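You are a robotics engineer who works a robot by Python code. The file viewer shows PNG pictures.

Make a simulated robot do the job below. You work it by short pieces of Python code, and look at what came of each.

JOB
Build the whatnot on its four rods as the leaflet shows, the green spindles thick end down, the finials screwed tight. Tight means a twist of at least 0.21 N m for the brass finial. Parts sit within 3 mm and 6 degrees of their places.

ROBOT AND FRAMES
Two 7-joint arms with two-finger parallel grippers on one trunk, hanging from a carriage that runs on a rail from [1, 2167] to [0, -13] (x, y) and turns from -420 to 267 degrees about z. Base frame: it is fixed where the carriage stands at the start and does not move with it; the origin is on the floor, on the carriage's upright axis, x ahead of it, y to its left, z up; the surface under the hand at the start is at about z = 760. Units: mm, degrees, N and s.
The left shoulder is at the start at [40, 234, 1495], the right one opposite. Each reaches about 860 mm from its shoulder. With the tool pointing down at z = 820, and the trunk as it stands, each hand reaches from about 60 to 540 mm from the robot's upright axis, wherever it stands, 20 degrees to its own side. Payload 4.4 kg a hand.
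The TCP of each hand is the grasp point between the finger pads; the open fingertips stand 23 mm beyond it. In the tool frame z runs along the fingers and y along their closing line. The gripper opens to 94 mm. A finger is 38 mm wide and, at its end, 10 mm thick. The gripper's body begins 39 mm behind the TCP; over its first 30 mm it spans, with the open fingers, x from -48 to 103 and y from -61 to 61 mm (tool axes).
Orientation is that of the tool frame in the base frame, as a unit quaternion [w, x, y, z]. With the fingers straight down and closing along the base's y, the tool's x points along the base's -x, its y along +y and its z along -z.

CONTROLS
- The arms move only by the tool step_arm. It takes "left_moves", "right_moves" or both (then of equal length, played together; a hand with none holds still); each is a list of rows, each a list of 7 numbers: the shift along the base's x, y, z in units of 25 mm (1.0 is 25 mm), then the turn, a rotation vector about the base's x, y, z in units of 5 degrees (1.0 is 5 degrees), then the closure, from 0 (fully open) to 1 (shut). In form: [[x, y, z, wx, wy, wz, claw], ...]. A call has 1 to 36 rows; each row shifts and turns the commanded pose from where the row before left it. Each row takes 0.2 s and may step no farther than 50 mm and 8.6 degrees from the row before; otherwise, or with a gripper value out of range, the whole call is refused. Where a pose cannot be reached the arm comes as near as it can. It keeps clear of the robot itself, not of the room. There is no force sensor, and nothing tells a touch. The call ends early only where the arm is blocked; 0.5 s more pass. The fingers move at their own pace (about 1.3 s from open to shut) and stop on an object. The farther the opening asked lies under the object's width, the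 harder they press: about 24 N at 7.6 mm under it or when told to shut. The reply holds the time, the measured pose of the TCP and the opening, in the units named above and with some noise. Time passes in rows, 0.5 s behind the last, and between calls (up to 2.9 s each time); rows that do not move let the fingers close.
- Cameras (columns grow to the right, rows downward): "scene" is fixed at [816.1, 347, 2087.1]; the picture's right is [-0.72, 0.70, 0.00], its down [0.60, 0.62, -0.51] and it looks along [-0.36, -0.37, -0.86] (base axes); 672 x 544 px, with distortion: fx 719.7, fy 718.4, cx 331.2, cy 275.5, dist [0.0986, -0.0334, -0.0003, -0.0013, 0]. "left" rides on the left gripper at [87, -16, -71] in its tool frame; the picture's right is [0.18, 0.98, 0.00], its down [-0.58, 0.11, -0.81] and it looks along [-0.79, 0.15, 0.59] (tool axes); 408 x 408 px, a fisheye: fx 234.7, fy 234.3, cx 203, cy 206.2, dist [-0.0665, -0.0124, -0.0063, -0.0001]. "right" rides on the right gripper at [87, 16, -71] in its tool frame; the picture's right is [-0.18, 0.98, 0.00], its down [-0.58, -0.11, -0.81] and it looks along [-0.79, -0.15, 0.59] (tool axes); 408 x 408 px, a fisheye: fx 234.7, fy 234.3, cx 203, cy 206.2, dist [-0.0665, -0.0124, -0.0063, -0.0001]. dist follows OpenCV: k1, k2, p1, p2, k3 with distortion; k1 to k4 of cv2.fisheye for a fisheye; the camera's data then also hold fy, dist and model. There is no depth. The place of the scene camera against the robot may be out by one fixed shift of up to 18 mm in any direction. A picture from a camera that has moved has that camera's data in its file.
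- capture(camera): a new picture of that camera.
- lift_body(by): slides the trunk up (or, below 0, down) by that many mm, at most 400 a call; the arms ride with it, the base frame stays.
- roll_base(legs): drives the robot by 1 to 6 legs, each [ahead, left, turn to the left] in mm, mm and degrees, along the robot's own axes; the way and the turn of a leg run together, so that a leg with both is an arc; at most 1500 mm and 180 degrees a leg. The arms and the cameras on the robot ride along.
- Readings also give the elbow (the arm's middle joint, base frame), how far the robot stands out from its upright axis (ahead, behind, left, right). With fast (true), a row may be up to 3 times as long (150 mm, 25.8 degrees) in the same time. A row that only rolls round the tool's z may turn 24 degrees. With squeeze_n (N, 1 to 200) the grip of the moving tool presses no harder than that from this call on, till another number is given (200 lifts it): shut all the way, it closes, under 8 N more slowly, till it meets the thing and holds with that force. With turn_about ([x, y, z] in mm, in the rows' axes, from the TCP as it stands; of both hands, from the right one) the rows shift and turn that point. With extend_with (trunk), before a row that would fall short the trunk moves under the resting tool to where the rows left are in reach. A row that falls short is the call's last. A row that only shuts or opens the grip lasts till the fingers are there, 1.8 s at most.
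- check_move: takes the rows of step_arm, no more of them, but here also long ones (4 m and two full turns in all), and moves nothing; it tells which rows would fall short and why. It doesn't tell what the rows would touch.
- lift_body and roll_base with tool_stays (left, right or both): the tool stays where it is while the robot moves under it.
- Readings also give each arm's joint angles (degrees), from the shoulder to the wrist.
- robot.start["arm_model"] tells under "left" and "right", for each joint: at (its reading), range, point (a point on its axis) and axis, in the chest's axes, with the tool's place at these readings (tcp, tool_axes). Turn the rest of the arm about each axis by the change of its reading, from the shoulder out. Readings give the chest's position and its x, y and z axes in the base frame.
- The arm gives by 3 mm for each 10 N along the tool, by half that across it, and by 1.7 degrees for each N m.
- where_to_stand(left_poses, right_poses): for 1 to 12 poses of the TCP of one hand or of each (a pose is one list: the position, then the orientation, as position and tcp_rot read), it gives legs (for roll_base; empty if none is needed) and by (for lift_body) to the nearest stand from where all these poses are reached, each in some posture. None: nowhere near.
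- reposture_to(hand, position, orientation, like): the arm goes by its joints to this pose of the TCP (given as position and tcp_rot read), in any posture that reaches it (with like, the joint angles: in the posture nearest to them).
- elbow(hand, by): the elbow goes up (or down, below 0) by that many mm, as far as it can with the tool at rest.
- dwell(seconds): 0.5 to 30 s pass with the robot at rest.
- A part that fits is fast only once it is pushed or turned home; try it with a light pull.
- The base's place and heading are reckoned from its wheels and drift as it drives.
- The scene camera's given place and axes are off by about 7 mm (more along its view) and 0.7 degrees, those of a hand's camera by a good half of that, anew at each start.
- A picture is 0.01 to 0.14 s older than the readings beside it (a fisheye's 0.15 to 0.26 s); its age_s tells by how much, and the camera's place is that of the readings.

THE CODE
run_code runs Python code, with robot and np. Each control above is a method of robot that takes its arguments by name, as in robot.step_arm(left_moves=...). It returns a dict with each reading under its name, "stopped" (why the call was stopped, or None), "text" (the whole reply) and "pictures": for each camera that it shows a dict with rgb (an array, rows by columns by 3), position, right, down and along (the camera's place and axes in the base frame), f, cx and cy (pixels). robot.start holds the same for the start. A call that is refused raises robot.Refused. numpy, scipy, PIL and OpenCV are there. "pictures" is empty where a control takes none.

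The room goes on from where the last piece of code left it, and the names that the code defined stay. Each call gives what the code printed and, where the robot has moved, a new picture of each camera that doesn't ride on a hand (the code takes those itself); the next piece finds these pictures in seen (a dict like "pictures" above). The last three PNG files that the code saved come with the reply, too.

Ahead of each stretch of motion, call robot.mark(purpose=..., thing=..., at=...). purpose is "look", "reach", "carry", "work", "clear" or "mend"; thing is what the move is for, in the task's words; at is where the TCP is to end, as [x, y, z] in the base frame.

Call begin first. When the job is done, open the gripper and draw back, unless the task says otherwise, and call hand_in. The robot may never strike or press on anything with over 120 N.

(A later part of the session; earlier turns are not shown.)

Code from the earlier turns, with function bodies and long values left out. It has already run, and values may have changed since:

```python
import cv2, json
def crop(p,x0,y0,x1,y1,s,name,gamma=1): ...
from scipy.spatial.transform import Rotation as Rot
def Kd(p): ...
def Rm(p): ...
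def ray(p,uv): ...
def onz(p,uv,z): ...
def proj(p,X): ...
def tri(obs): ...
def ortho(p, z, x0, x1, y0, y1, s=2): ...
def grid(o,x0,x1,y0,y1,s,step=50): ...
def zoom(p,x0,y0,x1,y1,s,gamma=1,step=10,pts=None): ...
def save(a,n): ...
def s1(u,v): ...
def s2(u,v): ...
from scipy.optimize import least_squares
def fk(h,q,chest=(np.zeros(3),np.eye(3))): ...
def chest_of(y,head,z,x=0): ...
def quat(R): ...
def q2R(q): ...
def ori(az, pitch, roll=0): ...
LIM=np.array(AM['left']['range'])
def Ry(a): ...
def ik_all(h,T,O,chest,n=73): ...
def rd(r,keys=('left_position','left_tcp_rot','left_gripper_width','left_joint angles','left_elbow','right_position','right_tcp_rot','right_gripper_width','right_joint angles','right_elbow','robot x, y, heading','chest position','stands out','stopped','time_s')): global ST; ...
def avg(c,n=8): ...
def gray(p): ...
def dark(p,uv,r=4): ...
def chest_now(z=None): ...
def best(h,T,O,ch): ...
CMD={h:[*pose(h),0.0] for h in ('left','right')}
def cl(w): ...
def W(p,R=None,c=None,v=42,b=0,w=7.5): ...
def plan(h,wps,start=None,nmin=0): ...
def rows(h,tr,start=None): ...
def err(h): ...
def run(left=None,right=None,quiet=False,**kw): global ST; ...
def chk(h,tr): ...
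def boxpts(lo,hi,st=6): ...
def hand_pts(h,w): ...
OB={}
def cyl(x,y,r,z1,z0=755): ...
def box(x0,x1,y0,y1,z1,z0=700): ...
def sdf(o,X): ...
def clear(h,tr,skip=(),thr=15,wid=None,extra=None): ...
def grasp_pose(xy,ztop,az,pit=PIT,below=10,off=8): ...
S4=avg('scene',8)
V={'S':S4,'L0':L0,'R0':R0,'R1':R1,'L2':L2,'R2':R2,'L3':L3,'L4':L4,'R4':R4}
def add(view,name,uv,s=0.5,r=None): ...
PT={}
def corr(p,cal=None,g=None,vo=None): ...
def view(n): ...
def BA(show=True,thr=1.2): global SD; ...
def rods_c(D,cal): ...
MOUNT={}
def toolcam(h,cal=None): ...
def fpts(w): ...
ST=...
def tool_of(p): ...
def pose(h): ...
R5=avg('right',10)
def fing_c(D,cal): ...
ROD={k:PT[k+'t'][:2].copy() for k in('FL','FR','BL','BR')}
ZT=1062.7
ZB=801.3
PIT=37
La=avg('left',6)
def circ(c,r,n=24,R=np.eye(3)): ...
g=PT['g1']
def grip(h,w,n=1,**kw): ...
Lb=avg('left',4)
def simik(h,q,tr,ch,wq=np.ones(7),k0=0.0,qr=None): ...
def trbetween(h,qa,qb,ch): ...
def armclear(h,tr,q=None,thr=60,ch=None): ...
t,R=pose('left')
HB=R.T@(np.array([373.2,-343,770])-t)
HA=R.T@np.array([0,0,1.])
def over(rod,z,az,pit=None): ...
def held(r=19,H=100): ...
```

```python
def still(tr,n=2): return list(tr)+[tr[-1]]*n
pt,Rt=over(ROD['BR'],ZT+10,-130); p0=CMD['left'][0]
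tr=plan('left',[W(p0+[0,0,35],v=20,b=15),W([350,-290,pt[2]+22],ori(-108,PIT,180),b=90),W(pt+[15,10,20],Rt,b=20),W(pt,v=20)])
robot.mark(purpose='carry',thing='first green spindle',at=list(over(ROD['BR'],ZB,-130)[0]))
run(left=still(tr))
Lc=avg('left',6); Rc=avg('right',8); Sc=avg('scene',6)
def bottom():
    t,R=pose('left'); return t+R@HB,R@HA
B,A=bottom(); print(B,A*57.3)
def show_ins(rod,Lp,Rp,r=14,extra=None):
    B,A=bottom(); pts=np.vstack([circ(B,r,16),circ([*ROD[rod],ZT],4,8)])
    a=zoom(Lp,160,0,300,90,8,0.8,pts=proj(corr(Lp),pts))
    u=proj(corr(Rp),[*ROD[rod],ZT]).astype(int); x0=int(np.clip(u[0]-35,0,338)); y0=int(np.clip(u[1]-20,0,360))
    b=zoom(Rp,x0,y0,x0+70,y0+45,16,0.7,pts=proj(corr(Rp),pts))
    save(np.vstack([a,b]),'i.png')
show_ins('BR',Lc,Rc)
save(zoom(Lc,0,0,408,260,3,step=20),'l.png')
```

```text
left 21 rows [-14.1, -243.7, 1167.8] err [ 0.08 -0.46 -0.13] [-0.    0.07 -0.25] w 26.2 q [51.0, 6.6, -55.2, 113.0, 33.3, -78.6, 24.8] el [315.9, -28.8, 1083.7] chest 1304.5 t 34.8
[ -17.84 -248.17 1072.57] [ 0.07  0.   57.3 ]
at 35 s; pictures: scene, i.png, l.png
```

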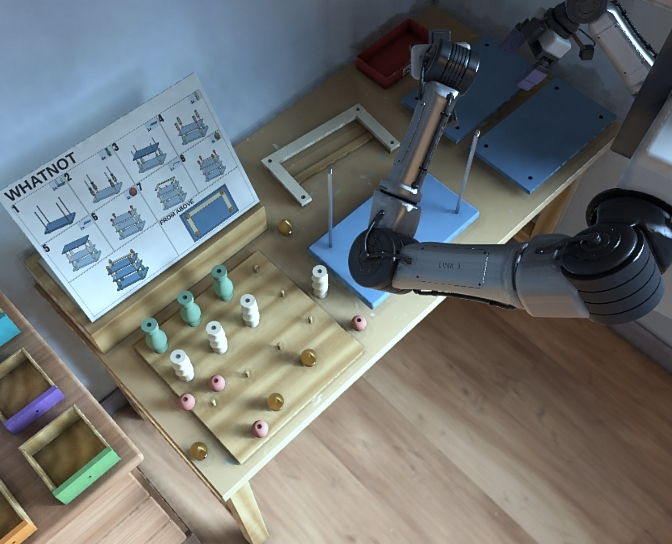

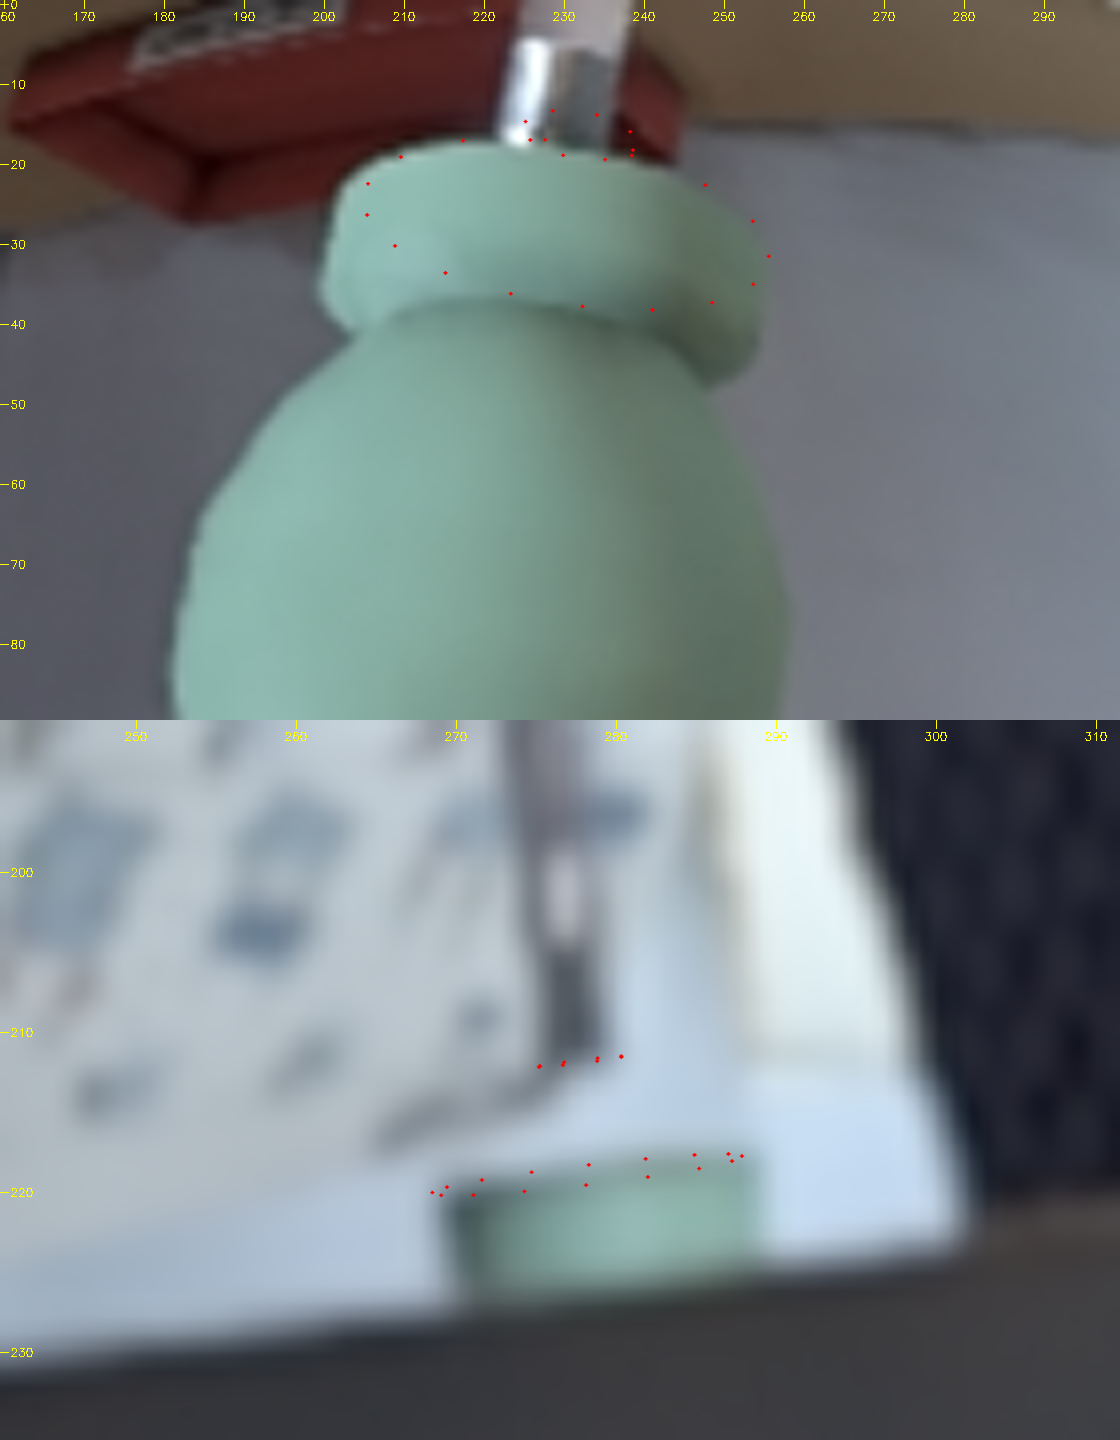

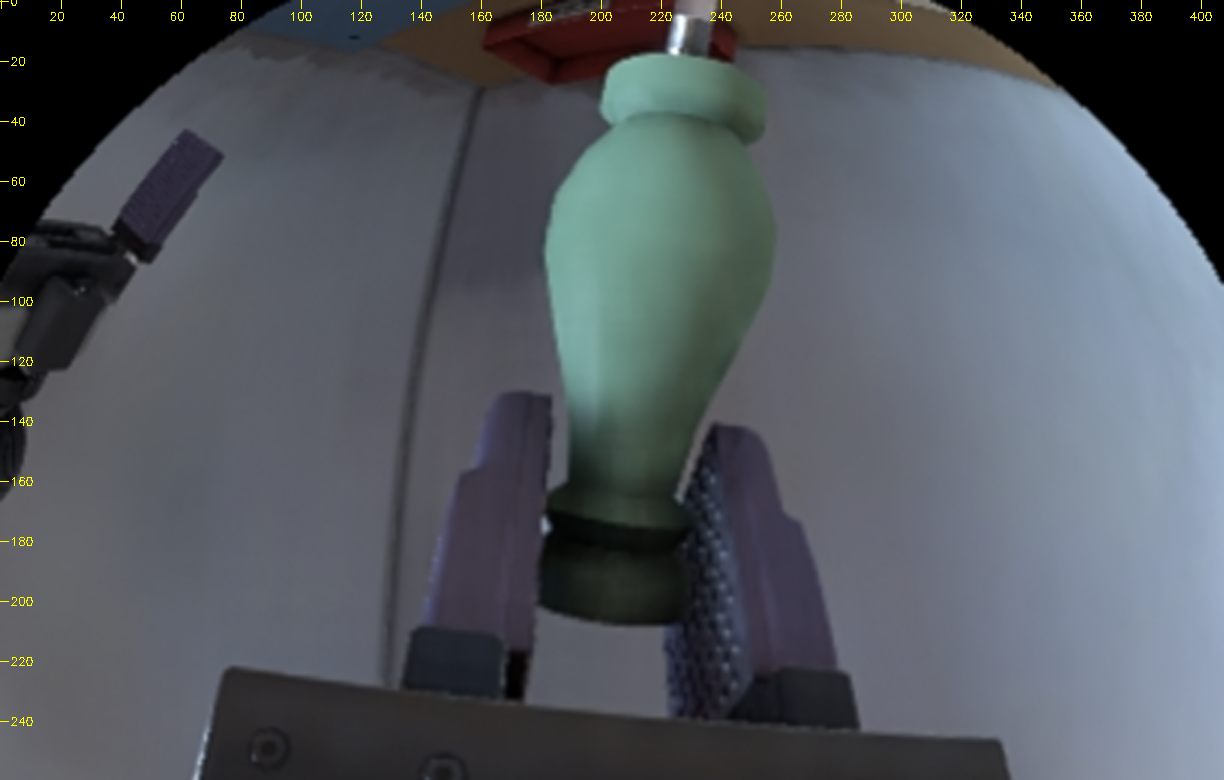

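```python
from scipy.ndimage import gaussian_filter1d
def rect(p,xy,z0,z1,hw=25,s=10,axis=(0,0,1.)):
    q=corr(p); d=np.array(xy)-q['position'][:2]; d/=np.linalg.norm(d); e=np.array([-d[1],d[0],0])  # e: to the left as seen from the camera
    us=np.arange(-hw,hw+1e-6,1/s); zs=np.arange(z1,z0-1e-6,-1/s); U,Z=np.meshgrid(us,zs)
    X=np.array([*xy,0])+U[...,None]*e+Z[...,None]*np.array([0,0,1.])
    uv=proj(q,X.reshape(-1,3)).reshape(*U.shape,2).astype(np.float32)
    return cv2.remap(np.asarray(p['rgb'],np.float32),uv[...,0],uv[...,1],cv2.INTER_CUBIC),us,zs,e[:2]
def edges(p,xy,z0,z1,r,c0=0,tol=3.5,dr=0.8):
    im,us,zs,e=rect(p,xy,z0,z1,hw=r+tol+abs(c0)+4)
    g=np.linalg.norm(gaussian_filter1d(np.sqrt(np.clip(im,1,None)),2,axis=1,order=1),axis=2); g=np.sqrt(g).mean(0)
    cs=np.arange(c0-tol,c0+tol,0.05); rs=np.arange(r-dr,r+dr+.01,0.05); Cc,Rr=np.meshgrid(cs,rs)
    sc=np.interp(Cc-Rr,us,g)*np.interp(Cc+Rr,us,g); i=np.unravel_index(sc.argmax(),sc.shape)
    return float(Cc[i]),float(Rr[i]),e
def rectimg(p,xy,z0,z1,hw=25,s=10,marks=(),gamma=.7):
    im,us,zs,e=rect(p,xy,z0,z1,hw,s); a=np.ascontiguousarray((255*(np.clip(im,0,255)/255)**gamma).astype(np.uint8))
    for u in range(-hw//5*5,hw+1,5):
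        c=int((u+hw)*s); cv2.line(a,(c,0),(c,14 if u%10==0 else 7),(255,255,0),1)
    for z in range(int(z0//10+1)*10,int(z1),10): cv2.putText(a,str(z),(0,int((z1-z)*s)+4),0,.4,(255,255,0),1); cv2.line(a,(38,int((z1-z)*s)),(50,int((z1-z)*s)),(255,255,0),1)
    for (c,r,za,zb) in marks:
        for u in (c-r,c+r): cv2.line(a,(int(round((u+hw)*s)),int((z1-za)*s)),(int(round((u+hw)*s)),int((z1-zb)*s)),(255,0,0),1)
    return a
def relmeas(rod,views,r=15,zr=None,zs=(1,5),rr=4):
    B,A=bottom(); xy=ROD[rod]; ims=[];Am=[];bm=[];br=[]
    for p in views:
        zz=zr or (ZT-(9 if p['cam']=='left' else 30),ZT-3)
        c1,r1,e=edges(p,xy,*zz,rr); c2,r2,e=edges(p,xy,B[2]+zs[0],B[2]+zs[1],r,c0=float((B[:2]-xy)@e))
        print(p['cam'],'e',e,'rod',round(c1,2),round(r1,2),'part',round(c2,2),round(r2,2),'pred part',round(float((B[:2]-xy)@e),2),'=> part-rod',round(c2-c1,2))
        Am.append(e);bm.append(c2-c1);br.append(c1); ims.append(rectimg(p,xy,ZT-35,ZT+40,marks=[(c1,r1,*zz),(c2,r2,B[2]+zs[0],B[2]+zs[1])]))
    save(np.hstack(ims),'i.png')
    if len(views)>1:
        d=np.linalg.lstsq(np.array(Am),np.array(bm),rcond=None)[0]; print('part-rod xy',d,'rod shift',np.linalg.lstsq(np.array(Am),np.array(br),rcond=None)[0]); return d
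    return Am[0]*bm[0]
d=relmeas('BR',[Lc,Rc])
```

```text
left e [ 0.85 -0.53] rod -1.85 3.95 part -0.71 14.85 pred part 0.19 => part-rod 1.14
right e [0.4  0.92] rod 0.15 3.65 part 0.52 14.45 pred part -0.43 => part-rod 0.37
part-rod xy [ 1.25 -0.14] rod shift [-1.64  0.87]
at 35 s; pictures: i.png
```

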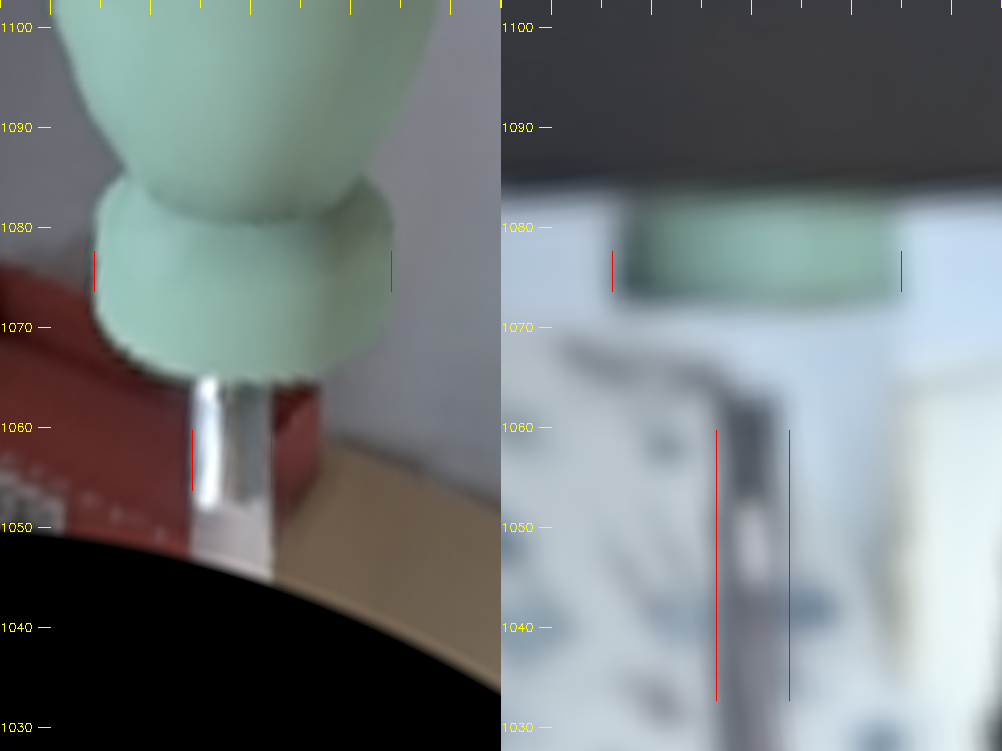

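```python
def rel(h,d,v=10,n=2,R=None,c=None,**kw):
    return run(**{h:still(plan(h,[W(CMD[h][0]+np.array(d,float),R,c,v=v)]),n)},**kw)
rel('left',[-1.5,-0.1,-6.5],v=5)
Lc=avg('left',6); Rc=avg('right',10); print(bottom()[0])
d=relmeas('BR',[Lc,Rc])
```

```text
left 5 rows [-14.9, -242.3, 1160.8] err [-1.25 -1.71 -0.04] [ 0.14 -0.01 -0.07] w 26.2 q [50.4, 6.6, -55.6, 112.7, 32.6, -78.0, 24.7] el [317.3, -28.7, 1078.0] chest 1304.5 t 35.9
[ -20.51 -249.31 1066.15]
left e [ 0.86 -0.51] rod -2.85 3.95 part -2.44 14.6 pred part -1.54 => part-rod 0.41
right e [0.4  0.92] rod 0.85 3.75 part 0.37 14.5 pred part -2.53 => part-rod -0.48
part-rod xy [ 0.13 -0.58] rod shift [-2.2   1.88]
at 36 s; pictures: scene, i.png
```

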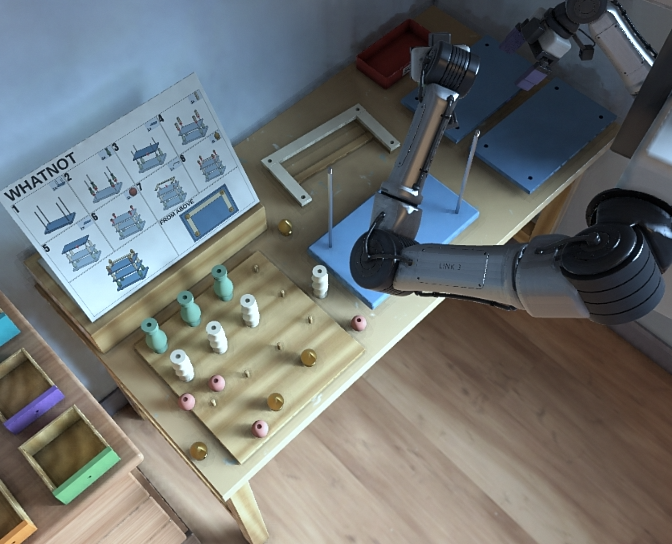

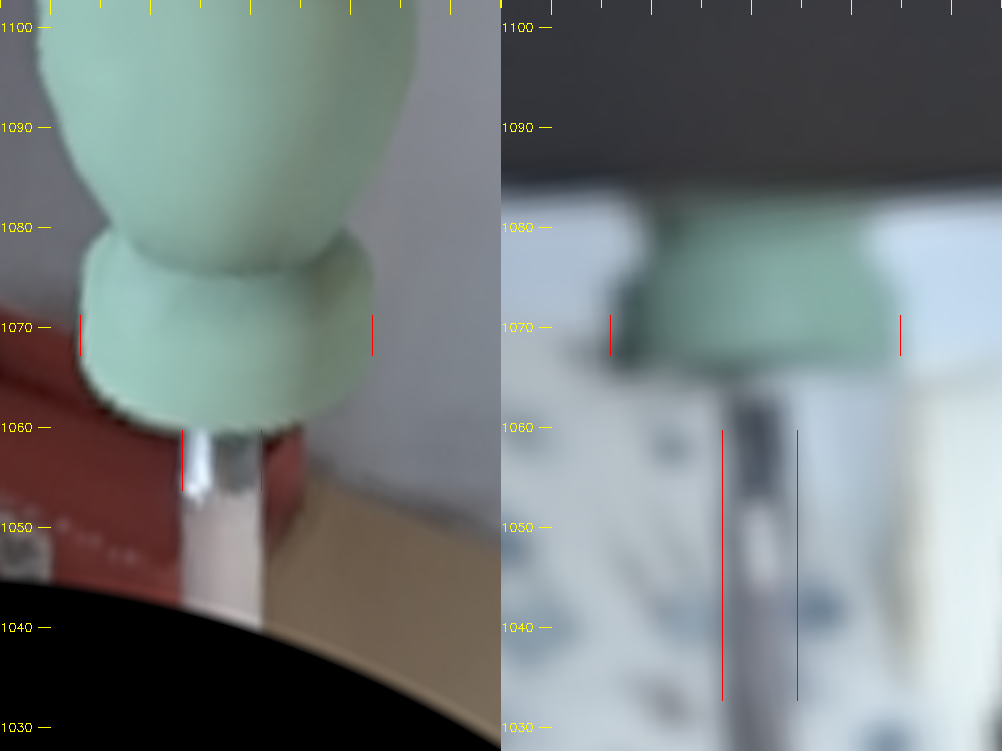

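```python
print(Rc['position'],Rc['along'],R5['position'],tool_of(Rc)[0],ST['right_position'],fk('right',ST['right_joint angles'],chest_now())[0],ST['right_joint angles'],ST['chest position'],ST['robot x, y, heading'])
print(tool_of(Lc)[0],ST['left_position'],fk('left',ST['left_joint angles'],chest_now())[0],CMD['left'][0])
print(dark(Rc,(143.5,15.7),6),dark(R5,(143.5,15.7),6),dark(Rc,(179.3,68.7),4),dark(R5,(179.3,68.7),4))
for i in range(3):
    p=robot.capture(camera='right')['pictures']['right']; print(p['position'],p['age_s'],np.round(p['along'],4).tolist())
    p=robot.capture(camera='left')['pictures']['left']; print(p['position'],p['age_s'],np.round(p['along'],4).tolist())
```

```text
[-327.6 -112.5 1049.6] [ 0.75 -0.66 -0.03] [-327.  -112.8 1049.5] [-242.61 -187.01 1040.82] [-243.2, -188.5, 1039.7] [-243.48 -189.26 1039.77] [-3.1, 28.4, 17.1, 132.0, 58.2, -100.4, -26.3] [-0.3, 251.5, 1304.5] [3.6, 251.9, -77.9]
[ -16.39 -243.91 1160.74] [-14.9, -242.3, 1160.8] [ -15.29 -243.59 1160.93] [ -15.14 -242.2  1160.78]
[143.84  15.94] [143.7   15.99] [179.36  68.76] [179.07  68.79]
[-327.6 -112.5 1049.6] 0.23 [0.7481, -0.6627, -0.031]
[  41.2 -150.  1134. ] 0.192 [-0.4956, -0.822, 0.2805]
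[-327.6 -112.5 1049.6] 0.23 [0.7481, -0.6627, -0.031]
[  41.2 -150.  1134. ] 0.192 [-0.4956, -0.822, 0.2805]
[-327.6 -112.5 1049.6] 0.23 [0.7481, -0.6627, -0.031]
[  41.2 -150.  1134. ] 0.192 [-0.4956, -0.822, 0.2805]
at 36 s; pictures: none, as the robot has not moved
```

```python
def shift(pa,pb,box):
    x0,y0,x1,y1=box
    def ch(p): a=np.asarray(p['rgb'],np.float32)[y0:y1,x0:x1]; a=a.mean(2); return a/a.mean()
    w=np.eye(2,3,dtype=np.float32)
    try: cc,w=cv2.findTransformECC(ch(pa),ch(pb),w,cv2.MOTION_TRANSLATION,(3,60,1e-5),None,3); return w[:,2],round(cc,2)
    except Exception as e: return None
rel('left',[0,0.3,-10],v=3.5,n=1)
Ld=avg('left',4); Rd=avg('right',6); print(bottom()[0],shift(Lc,Ld,(195,25,262,60)),shift(Lc,Ld,(185,160,222,215)))
d=relmeas('BR',[Ld,Rd],zr=(1043,1047))
```

```text
left 5 rows [-14.3, -242.5, 1150.1] err [-1.66 -1.13 -1.07] [ 0.09  0.08 -0.22] w 26.2 q [49.2, 7.0, -56.2, 112.5, 31.7, -76.8, 24.5] el [318.3, -19.8, 1073.4] chest 1304.5 t 37.1
[ -21.09 -248.49 1055.13] (array([0.02, 0.15], dtype=float32), 0.99) (array([ 0.04, -0.03], dtype=float32), 1.0)
left e [ 0.86 -0.51] rod -3.5 4.0 part -3.37 14.7 pred part -2.47 => part-rod 0.13
right e [0.4  0.92] rod 1.0 3.6 part 1.43 14.55 pred part -2.02 => part-rod 0.43
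part-rod xy [0.35 0.32] rod shift [-2.73  2.27]
at 37 s; pictures: scene, i.png
```

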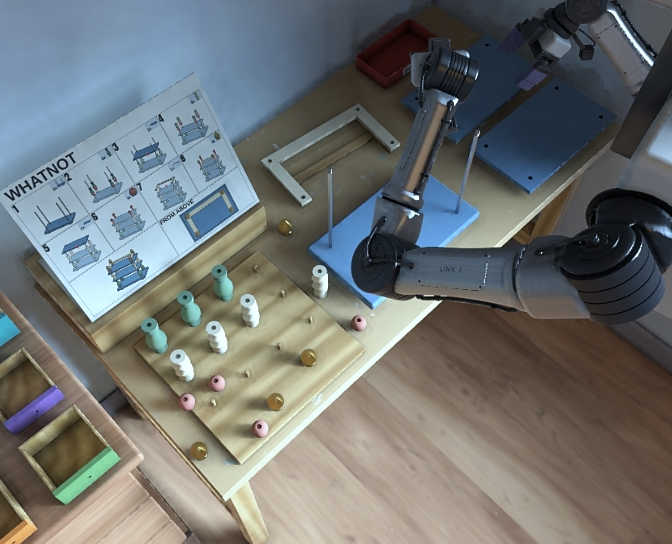

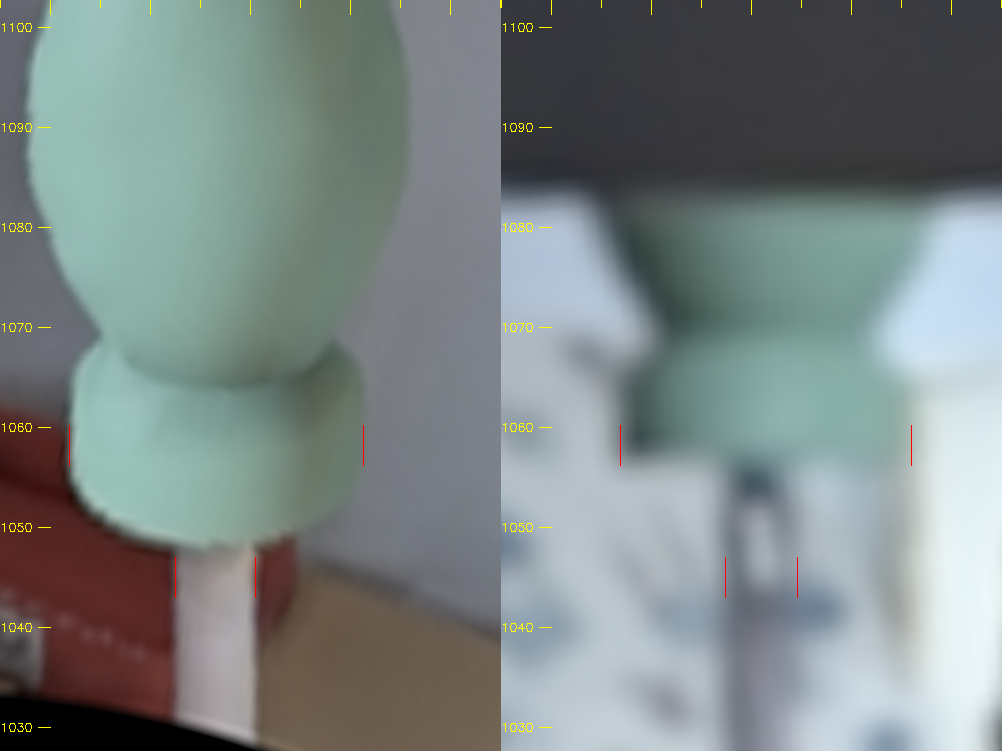

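```python
def cbottom(): return CMD['left'][0]+CMD['left'][1]@HB
print(cbottom(),ROD['BR'])
dz=ZB+1.2-cbottom()[2]
tr=plan('left',[W(CMD['left'][0]+[0,0,dz+12],v=22),W(CMD['left'][0]+[0,0,dz],v=6)])
run(left=still(tr,1))
Le=avg('left',4); Re=avg('right',6); Se=avg('scene',6); print(bottom()[0],shift(Lc,Le,(205,45,250,75)),shift(Lc,Le,(185,160,222,215)))
print('base shift',shift(S4,Se,(455,195,485,230)),shift(Rd,Re,(295,8,325,45)))
save(np.hstack([zoom(Le,100,0,330,240,3),zoom(Re,190,20,370,200,4,.7)]),'i.png')
```

```text
[ -19.28 -247.53 1056.2 ] [ -17.78 -247.73]
left 15 rows [-15.0, -241.6, 894.8] err [-0.07 -0.41 -2.71] [ 0.01 -0.   -0.2 ] w 26.2 q [31.1, 10.1, -65.8, 90.2, 18.0, -42.6, 18.0] el [317.5, 70.8, 989.9] chest 1304.9 t 40.1
[ -19.37 -247.91  799.79] (array([2.34, 8.89], dtype=float32), 0.95) (array([-0.98, -0.05], dtype=float32), 0.77)
base shift (array([0.01, 0.01], dtype=float32), 1.0) (array([0.14, 0.06], dtype=float32), 0.97)
at 40 s; pictures: scene, i.png
```

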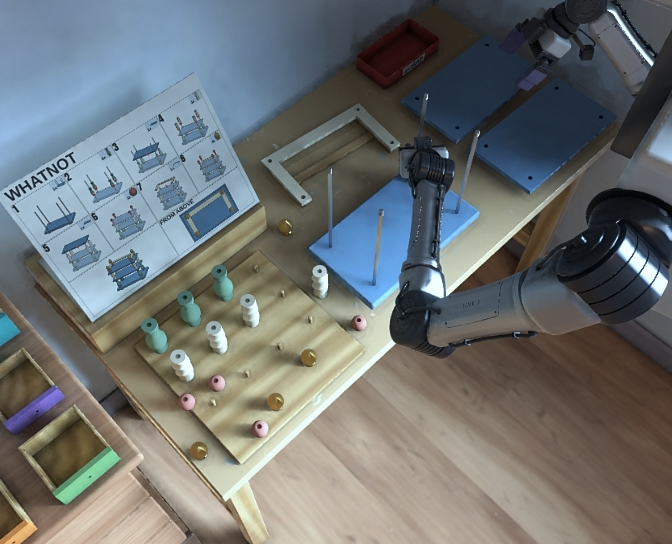

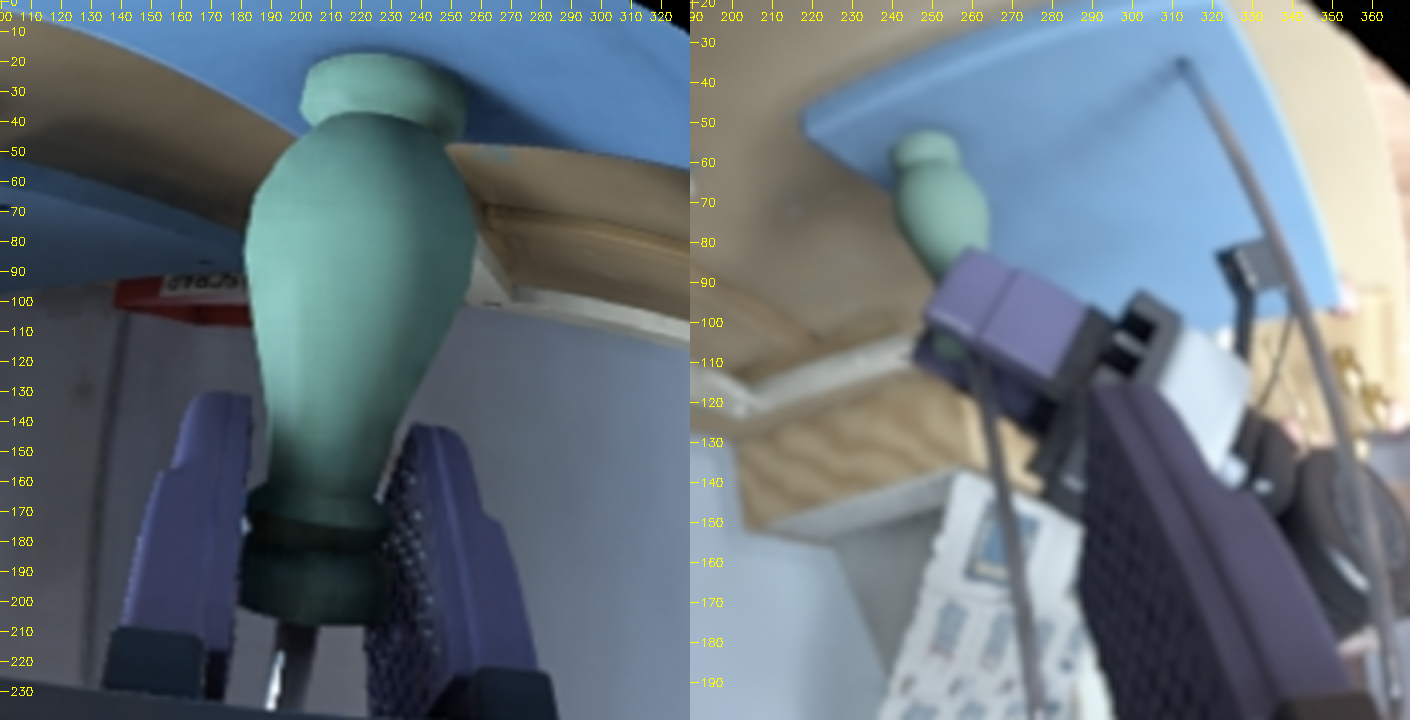

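```python
del OB['g1']; OB['gBR']=cyl(*ROD['BR'],19,901)
for k in ('g2','g3','g4'):
    for az in (-84,-80,-76,-72):
        p,R=grasp_pose(PT[k][:2],869,az,PIT,8,9); print(k,az,end=' '); clear('left',[(p,R,cl(56))],skip=[(k,'fing'),(k,'rail')]+['g2','g3'][:int(k[1])-2],thr=16)
def back(R,d):
    h=R[:,2]*[1,1,0]; return -h/np.linalg.norm(h)*d
p0,R0_,_=CMD['left']; st=(p0,R0_,cl(56))
pg,Rg=grasp_pose(PT['g2'][:2],869,-79,PIT,8,9)
pre=pg+back(Rg,14)+[0,0,62]
tr=plan('left',[W(p0+back(R0_,45)+[0,0,12],v=25,b=20),W([135,-85,950],ori(-118,PIT,180),b=60),W([290,-35,965],ori(-100,PIT,180),b=80),W(pre+back(Rg,60)+[0,0,25],ori(-82,PIT,180),b=40),W(pre,Rg,v=30)],start=st)
print(len(tr)); armclear('left',tr); clear('left',[st]+tr,thr=25)
```

```text
g2 -84 clear: {('w2', 'cam'): (12.6, 0)}
g2 -80 clear: {('w2', 'cam'): (16.0, 0)}
g2 -76 clear: {}
g2 -72 clear: {}
g3 -84 clear: {('w3', 'cam'): (12.2, 0)}
g3 -80 clear: {('w3', 'cam'): (15.6, 0)}
g3 -76 clear: {('w2', 'cam'): (11.3, 0)}
g3 -72 clear: {('w2', 'cam'): (3.6, 0)}
g4 -84 clear: {('w4', 'cam'): (12.0, 0), ('b2', 'cam'): (14.9, 0)}
g4 -80 clear: {('w4', 'cam'): (15.4, 0), ('b2', 'cam'): (14.9, 0)}
g4 -76 clear: {('w3', 'cam'): (11.4, 0), ('b2', 'cam'): (14.9, 0)}
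g4 -72 clear: {('w3', 'cam'): (3.7, 0)}
20
arm: {('FL', 'fore'): (49, 0), ('FR', 'fore'): (49, 0)} margins [ 63.  35.  82.   6. 145.  59. 122.] end q [ 30.  40. -40.  85.  19. -42.  38.] elbow [ 493.  140. 1058.]
clear: {('BR', 'fing'): (22.3, 1), ('gBR', 'fing'): (7.3, 1), ('BR', 'rail'): (22.1, 0), ('BR', 'box'): (12.1, 0), ('FL', 'fing'): (14.7, 9)}
at 40 s; pictures: none, as the robot has not moved
```

```python
tr=plan('left',[W(p0+back(R0_,45)+[0,0,12],v=25,b=20),W([135,-78,945],ori(-118,PIT,180),b=60),W([295,-28,955],ori(-100,PIT,180),b=70),W(pre+back(Rg,60)+[0,0,25],ori(-82,PIT,180),b=40),W(pre,Rg,v=30)],start=st)
armclear('left',tr); clear('left',[st]+tr,thr=25)
robot.mark(purpose='clear',thing='first green spindle',at=list(p0+back(R0_,45)+[0,0,12]))
grip('left',56)
robot.mark(purpose='reach',thing='second green spindle',at=list(pg))
run(left=still(tr,1))
Lf=avg('left',4); Sf=avg('scene',6)
g=PT['g2']
save(zoom(Lf,100,0,400,200,4,.8,pts=proj(corr(Lf),np.vstack([circ([*g[:2],869],15),circ([*PT['g3'][:2],869],15)]))),'i.png')
print(edges(Lf,g[:2],862,867,15),edges(Lf,g[:2],835,840,11.5,dr=3))
```

```text
arm: {('FL', 'fore'): (49, 0), ('FR', 'fore'): (49, 0)} margins [ 60.  35.  82.   7. 145.  60. 121.] end q [ 30.  40. -40.  85.  19. -42.  39.] elbow [ 494.  140. 1059.]
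clear: {('BR', 'fing'): (22.3, 1), ('gBR', 'fing'): (7.3, 1), ('BR', 'rail'): (22.1, 0), ('BR', 'box'): (12.1, 0), ('FL', 'fing'): (19.5, 8)}
left 1 rows [-15.1, -241.6, 894.9] err [-0.09 -0.41 -2.72] [ 0.01 -0.01 -0.21] w 56.3 q [31.1, 10.1, -65.8, 90.2, 18.0, -42.6, 18.0] el [317.5, 70.8, 989.9] chest 1304.9 t 41.1
left 21 rows [465.9, -306.7, 927.6] err [-0.44  1.58 -0.57] [-0.17  0.23 -0.24] w 56.3 q [29.9, 39.4, -39.2, 84.3, 18.9, -41.3, 37.5] el [491.0, 141.7, 1058.2] chest 1305.0 t 45.7
(-0.05000000000001226, 14.450000000000003, array([0.95, 0.31])) (0.09999999999998721, 10.400000000000027, array([0.95, 0.31]))
at 46 s; pictures: scene, i.png
```

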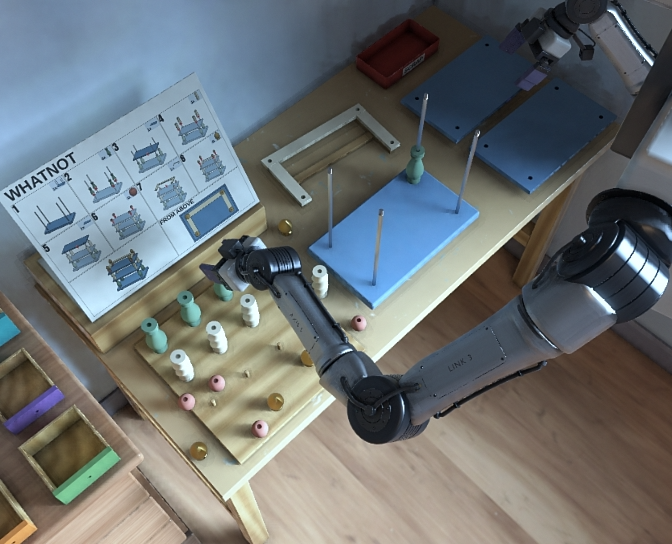

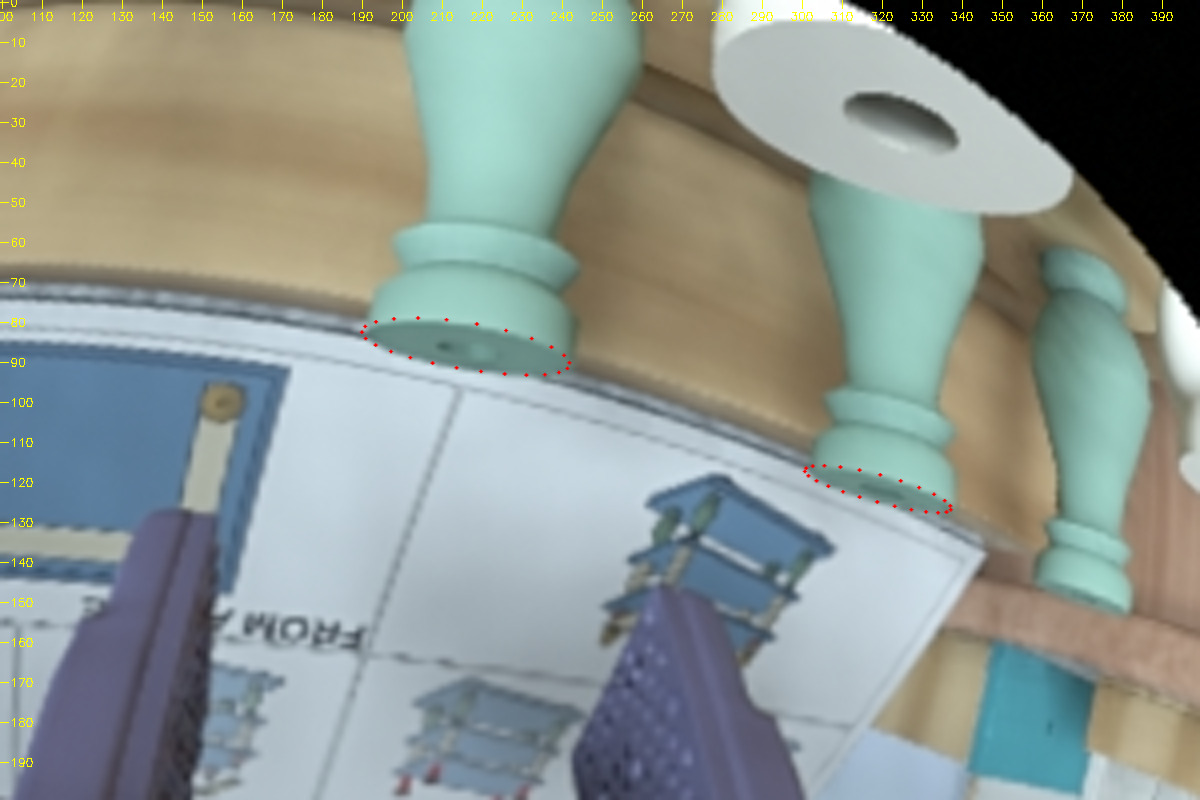

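```python
V['Lf']=Lf
tr=plan('left',[W(pg+back(Rg,3)+[0,0,25],v=22,b=12),W(pg+[0.3,-0.7,0.5],v=12)]); clear('left',tr,thr=14)
run(left=still(tr,1))
Lg=avg('left',3); t1,R1_=pose('left')
print(edges(Lg,g[:2],862,867,14.5),edges(Lg,g[:2],772,777,14.7))
e=edges(Lg,g[:2],862,867,14.5); lat=(R1_.T@(np.array([*(g[:2]+e[2]*e[0]),865])-t1)); print(lat)
if abs(lat[1])<1.6:
    run(left=[(CMD['left'][0],CMD['left'][1],cl(18))])
Lh=avg('left',4)
save(np.hstack([zoom(Lg,150,0,290,230,4),zoom(Lh,150,0,290,230,4)]),'i.png')
```

```text
clear: {('g2', 'fing'): (8.8, 4)}
left 6 rows [469.3, -323.6, 866.9] err [ 1.31 -1.08 -0.17] [-0.11  0.23 -0.23] w 56.3 q [31.0, 34.2, -41.7, 70.6, 16.8, -31.5, 36.6] el [465.2, 121.1, 1044.2] chest 1304.6 t 47.1
(0.6999999999999851, 14.600000000000012, array([0.95, 0.32])) (0.44999999999998597, 14.550000000000008, array([0.95, 0.32]))
[-1.63 -0.52  5.08]
left 1 rows [469.5, -323.3, 866.7] err [ 1.42 -0.79 -0.3 ] [-0.09  0.21 -0.21] w 26.0 q [31.0, 34.2, -41.7, 70.6, 16.7, -31.5, 36.6] el [465.2, 121.1, 1044.2] chest 1304.6 t 48.7
at 49 s; pictures: scene, i.png
```

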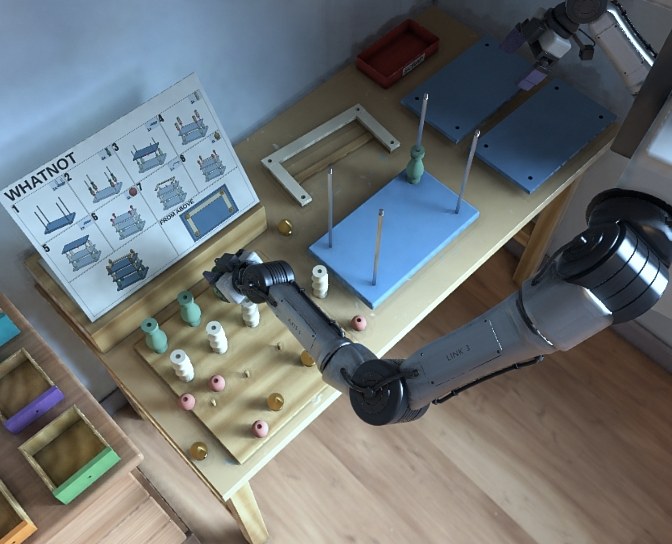

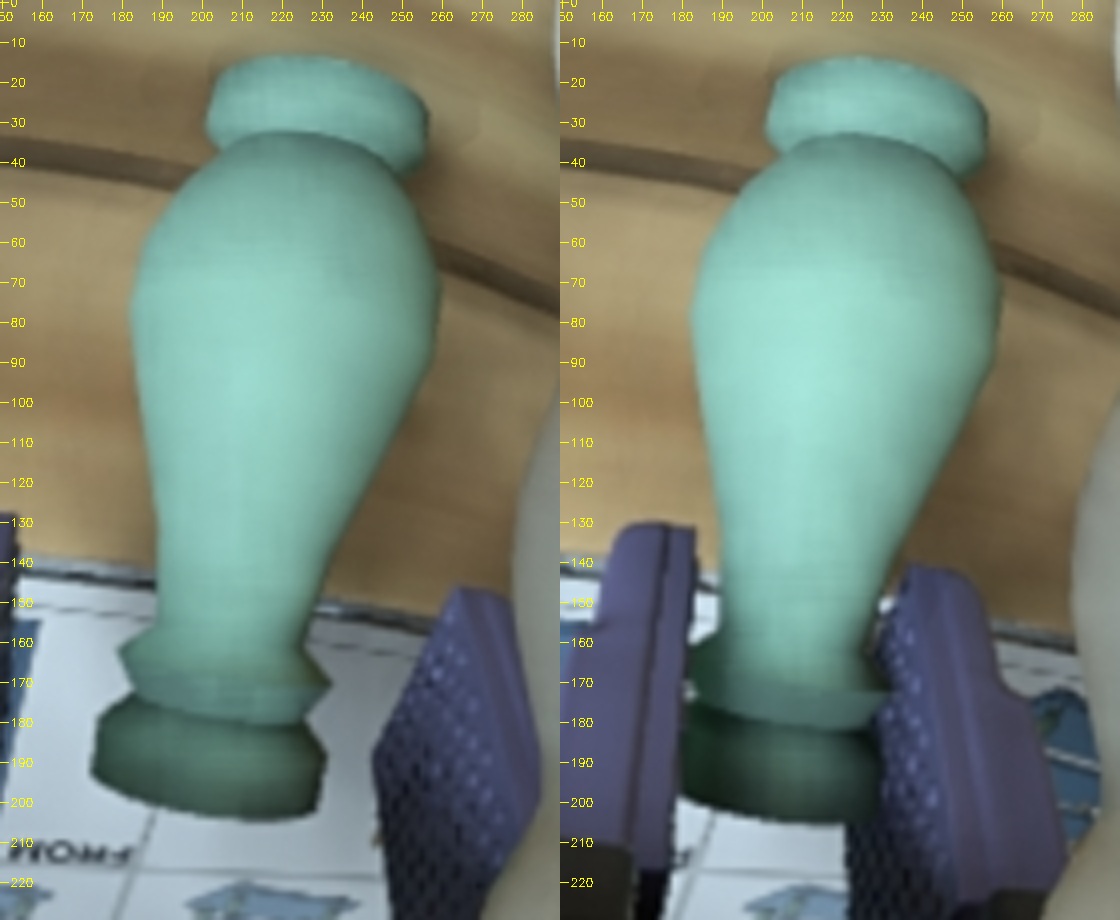

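```python
from scipy.ndimage import map_coordinates
def handview(p,R):
    # the picture with its camera in a frame at the TCP, axes as the base's for tool orientation R
    q=dict(p); m,M=MOUNT[p['cam']]; q['position']=R@m; q['right'],q['down'],q['along']=M@R.T; return q
def arc_obs(p,C,r,angs,sgn=0,rng=5):
    q=corr(p); d=q['position'][:2]-C[:2]; a=np.arctan2(d[1],d[0])+np.radians(angs)
    X=C+r*np.c_[np.cos(a),np.sin(a),0*a]; X2=C+r*np.c_[np.cos(a+.01),np.sin(a+.01),0*a]
    u=proj(q,X); t=proj(q,X2)-u; t/=np.linalg.norm(t,axis=1)[:,None]; n=np.c_[-t[:,1],t[:,0]]
    ss=np.arange(-rng-2,rng+2.01,.1); Pn=u[:,None]+ss[None,:,None]*n[:,None]
    im=np.asarray(p['rgb'],np.float32)
    pr=np.stack([map_coordinates(im[...,k],[Pn[...,1],Pn[...,0]],order=3,mode='nearest') for k in range(3)],-1)
    g=np.linalg.norm(gaussian_filter1d(pr,5,axis=1,order=1),axis=2); g[:,np.abs(ss)>rng]=0
    return u+ss[g.argmax(1)][:,None]*n,n,a
def inhand(p,R,B0,H,rb=14.7,rt=14.6,show=True,zs=(2,6),at=30):
    hv=handview(p,R); q=corr(hv); B=np.array(B0,float); d=B[:2]-q['position'][:2]; d/=np.linalg.norm(d)
    for it in range(3):
        c,r,e=edges(hv,B[:2],B[2]+zs[0],B[2]+zs[1],rb,tol=4 if it==0 else 1.5); B[:2]+=c*e
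        ub,nb,ab=arc_obs(hv,B,rb,np.linspace(-50,50,21),rng=6 if it==0 else 2); ut,nt,a2=arc_obs(hv,B+[0,0,H],rt,np.linspace(-at,at,13),rng=6 if it==0 else 2)
        def f(x):
            C=B+[*(d*x[0]),x[1]]
            return np.r_[((proj(q,C+rb*np.c_[np.cos(ab),np.sin(ab),0*ab])-ub)*nb).sum(1),((proj(q,C+[0,0,H]+rt*np.c_[np.cos(a2),np.sin(a2),0*a2])-ut)*nt).sum(1)]
        s=least_squares(f,[0,0],loss='soft_l1',f_scale=.3); B+=[*(d*s.x[0]),s.x[1]]
    print('inhand',B,'r',round(r,2),'rms',np.sqrt(np.mean(s.fun**2)).round(2))
    if show: global IH; IH=zoom(p,160,0,280,225,4,.7,pts=np.vstack([ub,ut]))
    return B
RN=ori(-90,PIT,180)   # nominal frame: depth = -y, lateral = x
ims=[]
for nm,p in (('La',La),('Lb',Lb),('Lc',Lc),('Ld',Ld),('Le',Le),('Lg',Lg),('Lh',Lh)):
    print(nm,end=' '); Bn=inhand(p,RN,[0,-6.5,-96],99); ims.append(IH)
print(RN@HB,RN@HA*57.3)
save(np.hstack([ims[2],ims[6]]),'i.png')
for nm,p in (('La',La),('Lb',Lb),('Lg',Lg),('Lh',Lh)):
    t,R=tool_of(p); print(nm,RN@R.T@[0,0,57.3],t)
```

```text
La inhand [  1.43  -7.26 -95.03] r 15.25 rms 0.54
Lb inhand [  0.64  -7.42 -94.15] r 15.5 rms 0.69
Lc inhand [ -0.11  -7.46 -94.11] r 15.0 rms 0.17
Ld inhand [ -0.11  -7.49 -94.11] r 15.0 rms 0.22
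Le inhand [ -0.11  -7.11 -94.25] r 14.95 rms 1.06
Lg inhand [ -0.24  -5.9  -96.31] r 14.7 rms 0.3
Lh inhand [ -0.23  -5.95 -95.86] r 14.7 rms 0.32
[  0.56  -6.44 -94.62] [-0.07 -0.32 57.3 ]
La [-0.07 -0.34 57.3 ] [ 374.18 -336.06  864.62]
Lb [-0.07 -0.32 57.3 ] [ 373.99 -336.07  864.58]
Lg [-0.25 -0.07 57.3 ] [ 469.2  -323.42  866.75]
Lh [-0.22 -0.05 57.3 ] [ 469.32 -323.12  866.62]
at 49 s; pictures: i.png
```

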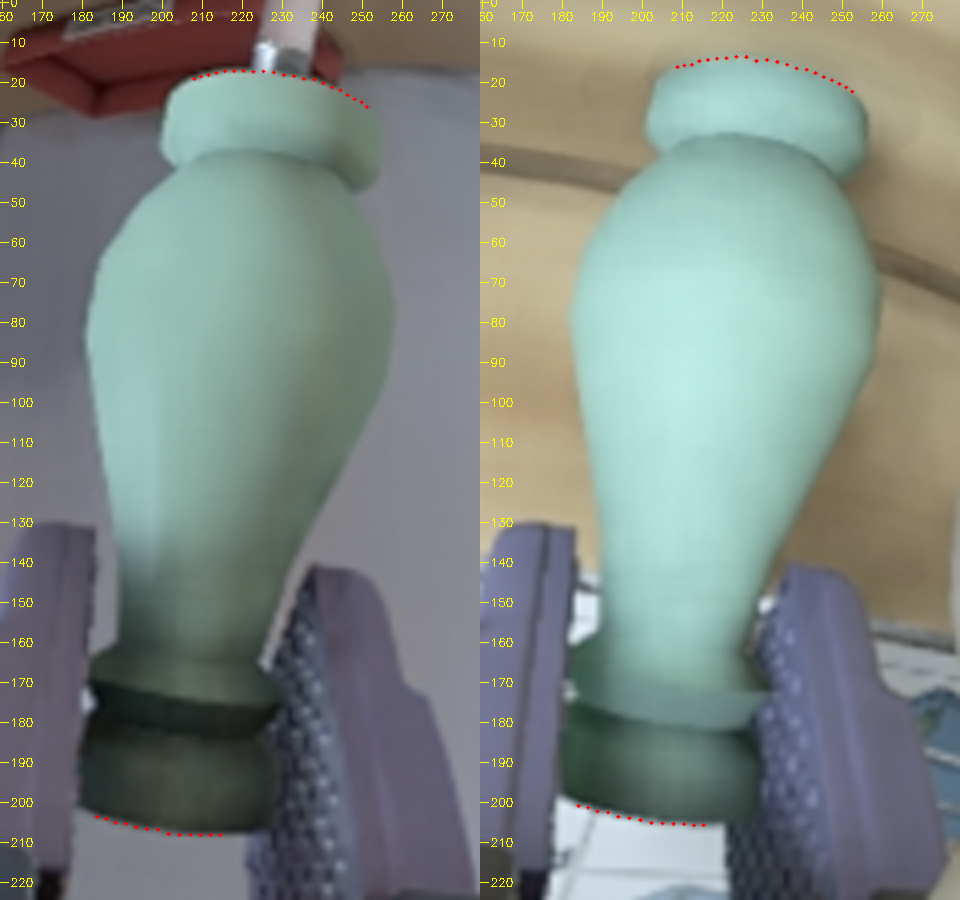

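```python
def set_hold(Bn,tilt=(0,0)):
    global HB,HA
    HB=RN.T@Bn; a=np.array([tilt[0]/57.3,tilt[1]/57.3,1]); HA=RN.T@(a/np.linalg.norm(a))
set_hold(inhand(Lh,RN,[0,-6.5,-96],99),(0,-0.06))
del OB['g2']
p0=CMD['left'][0]; tgt=ROD['BL']+[-1.5,-0.5]
for az in (-118,-132,-125):
    pt,Rt=over(tgt,ZT+5,az)
    tr=plan('left',[W(p0+[0,0,24],v=10),W(p0+[-2,3,115],v=35,b=40),W(pt+[75,-15,22],ori(az+12,PIT,180),b=45),W(pt+[5,0,14],Rt,v=30,b=10),W(pt,v=10)])
    dn=plan('left',[W(over(tgt,ZB+1,az)[0])],start=tr[-1])
    print(az,len(tr)); q=armclear('left',tr); armclear('left',dn,q); clear('left',tr,wid=27,extra=held(),thr=20); clear('left',dn,wid=56,thr=25)
```

```text
inhand [ -0.23  -5.95 -95.86] r 14.7 rms 0.32
-118 16
arm: {} margins [ 97.  58. 101.  22. 112.  47. 135.] end q [ 49.  42. -46. 122.  50. -66.  23.] elbow [ 517.   82. 1129.]
arm: {('FL', 'fore'): (17, 5)} margins [ 93.  60.  93.  23. 115.  51. 150.] end q [ 27.  37. -54.  99.  33. -35.  13.] elbow [ 473.  149. 1035.]
clear: {('w2', 'cam'): (16.2, 0), ('board', 'part'): (4.9, 0), ('table', 'part'): (15.9, 0), ('BL', 'part'): (14.4, 15)}
clear: {('FL', 'cam'): (21.2, 1), ('BL', 'fing'): (23.1, 2), ('BL', 'rail'): (20.7, 7), ('FL', 'palm'): (20.8, 3), ('BL', 'box'): (10.4, 4), ('FL', 'wrist'): (4.1, 4)}
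-132 16
arm: {} margins [ 97.  58.  99.  27.  94.  55. 135.] end q [ 52.  45. -48. 117.  68. -59.   4.] elbow [ 531.   86. 1150.]
arm: {('FL', 'fore'): (48, 5)} margins [ 98.  63.  89.  28.  98.  58. 155.] end q [ 32.  40. -58.  95.  62. -31. -17.] elbow [ 488.  133. 1056.]
clear: {('w2', 'cam'): (16.2, 0), ('board', 'part'): (5.0, 0), ('table', 'part'): (16.0, 0), ('BL', 'part'): (14.3, 15)}
clear: {('BL', 'fing'): (23.5, 7), ('BL', 'rail'): (20.4, 3), ('BL', 'box'): (10.2, 4), ('w1', 'cam'): (16.0, 7)}
-125 16
arm: {} margins [ 97.  58. 100.  25. 103.  52. 135.] end q [ 50.  44. -47. 119.  59. -62.  14.] elbow [ 525.   85. 1140.]
arm: {('FL', 'fore'): (33, 7)} margins [ 96.  62.  91.  25. 107.  55. 159.] end q [ 30.  39. -56.  97.  47. -32.  -1.] elbow [ 482.  141. 1046.]
clear: {('w2', 'cam'): (16.2, 0), ('board', 'part'): (4.9, 0), ('table', 'part'): (15.9, 0), ('BL', 'part'): (14.3, 15)}
clear: {('BL', 'fing'): (23.3, 7), ('BL', 'rail'): (20.5, 3), ('BL', 'box'): (10.3, 4), ('FL', 'wrist'): (19.3, 4)}
at 49 s; pictures: none, as the robot has not moved
```

```python
az=-130; pt,Rt=over(tgt,ZT+5,az)
tr=still(plan('left',[W(p0+[0,0,24],v=10),W(p0+[-2,3,115],v=35,b=40),W(pt+[75,-15,22],ori(az+12,PIT,180),b=45),W(pt+[5,0,14],Rt,v=30,b=10),W(pt,v=10)]),3)
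robot.mark(purpose='carry',thing='second green spindle',at=list(over(tgt,ZB,az)[0]))
run(left=tr,right=[(CMD['right'][0],CMD['right'][1],cl(38))])
Lc2=avg('left',6); Rc=avg('right',16); Sc=avg('scene',6)
Bn=inhand(Lc2,RN,RN@HB,99); set_hold(Bn,(0,-0.06)); print(bottom()[0],cbottom())
d=relmeas('BL',[Lc2,Rc])
save(zoom(Rc,240,130,390,240,8,.7),'r.png')
```

```text
left 19 rows [245.1, -242.6, 1163.5] err [-0.02  1.01 -1.19] [ 0.1  -0.07 -0.2 ] w 26.0 q [50.9, 44.9, -47.3, 117.4, 65.0, -59.8, 6.7] el [529.1, 89.5, 1144.7] chest 1305.3 t 52.6
right 19 rows [-243.4, -188.6, 1039.7] err [-0.81  0.32  0.14] [ 0.1  -0.05  0.07] w 38.1 q [-3.2, 28.4, 17.1, 131.9, 58.1, -100.4, -26.4] el [-397.6, 110.7, 978.1] chest 1305.3 t 52.6
inhand [ -0.05  -5.8  -95.88] r 14.95 rms 0.35
[ 240.53 -247.04 1066.48] [ 240.45 -248.23 1067.68]
left e [ 0.86 -0.52] rod -2.5 3.5 part -1.38 15.0 pred part -1.38 => part-rod 1.12
right e [0.23 0.97] rod 1.45 3.75 part 2.75 14.45 pred part 0.4 => part-rod 1.3
part-rod xy [1.86 0.91] rod shift [-1.77  1.9 ]
at 53 s; pictures: scene, i.png, r.png
```

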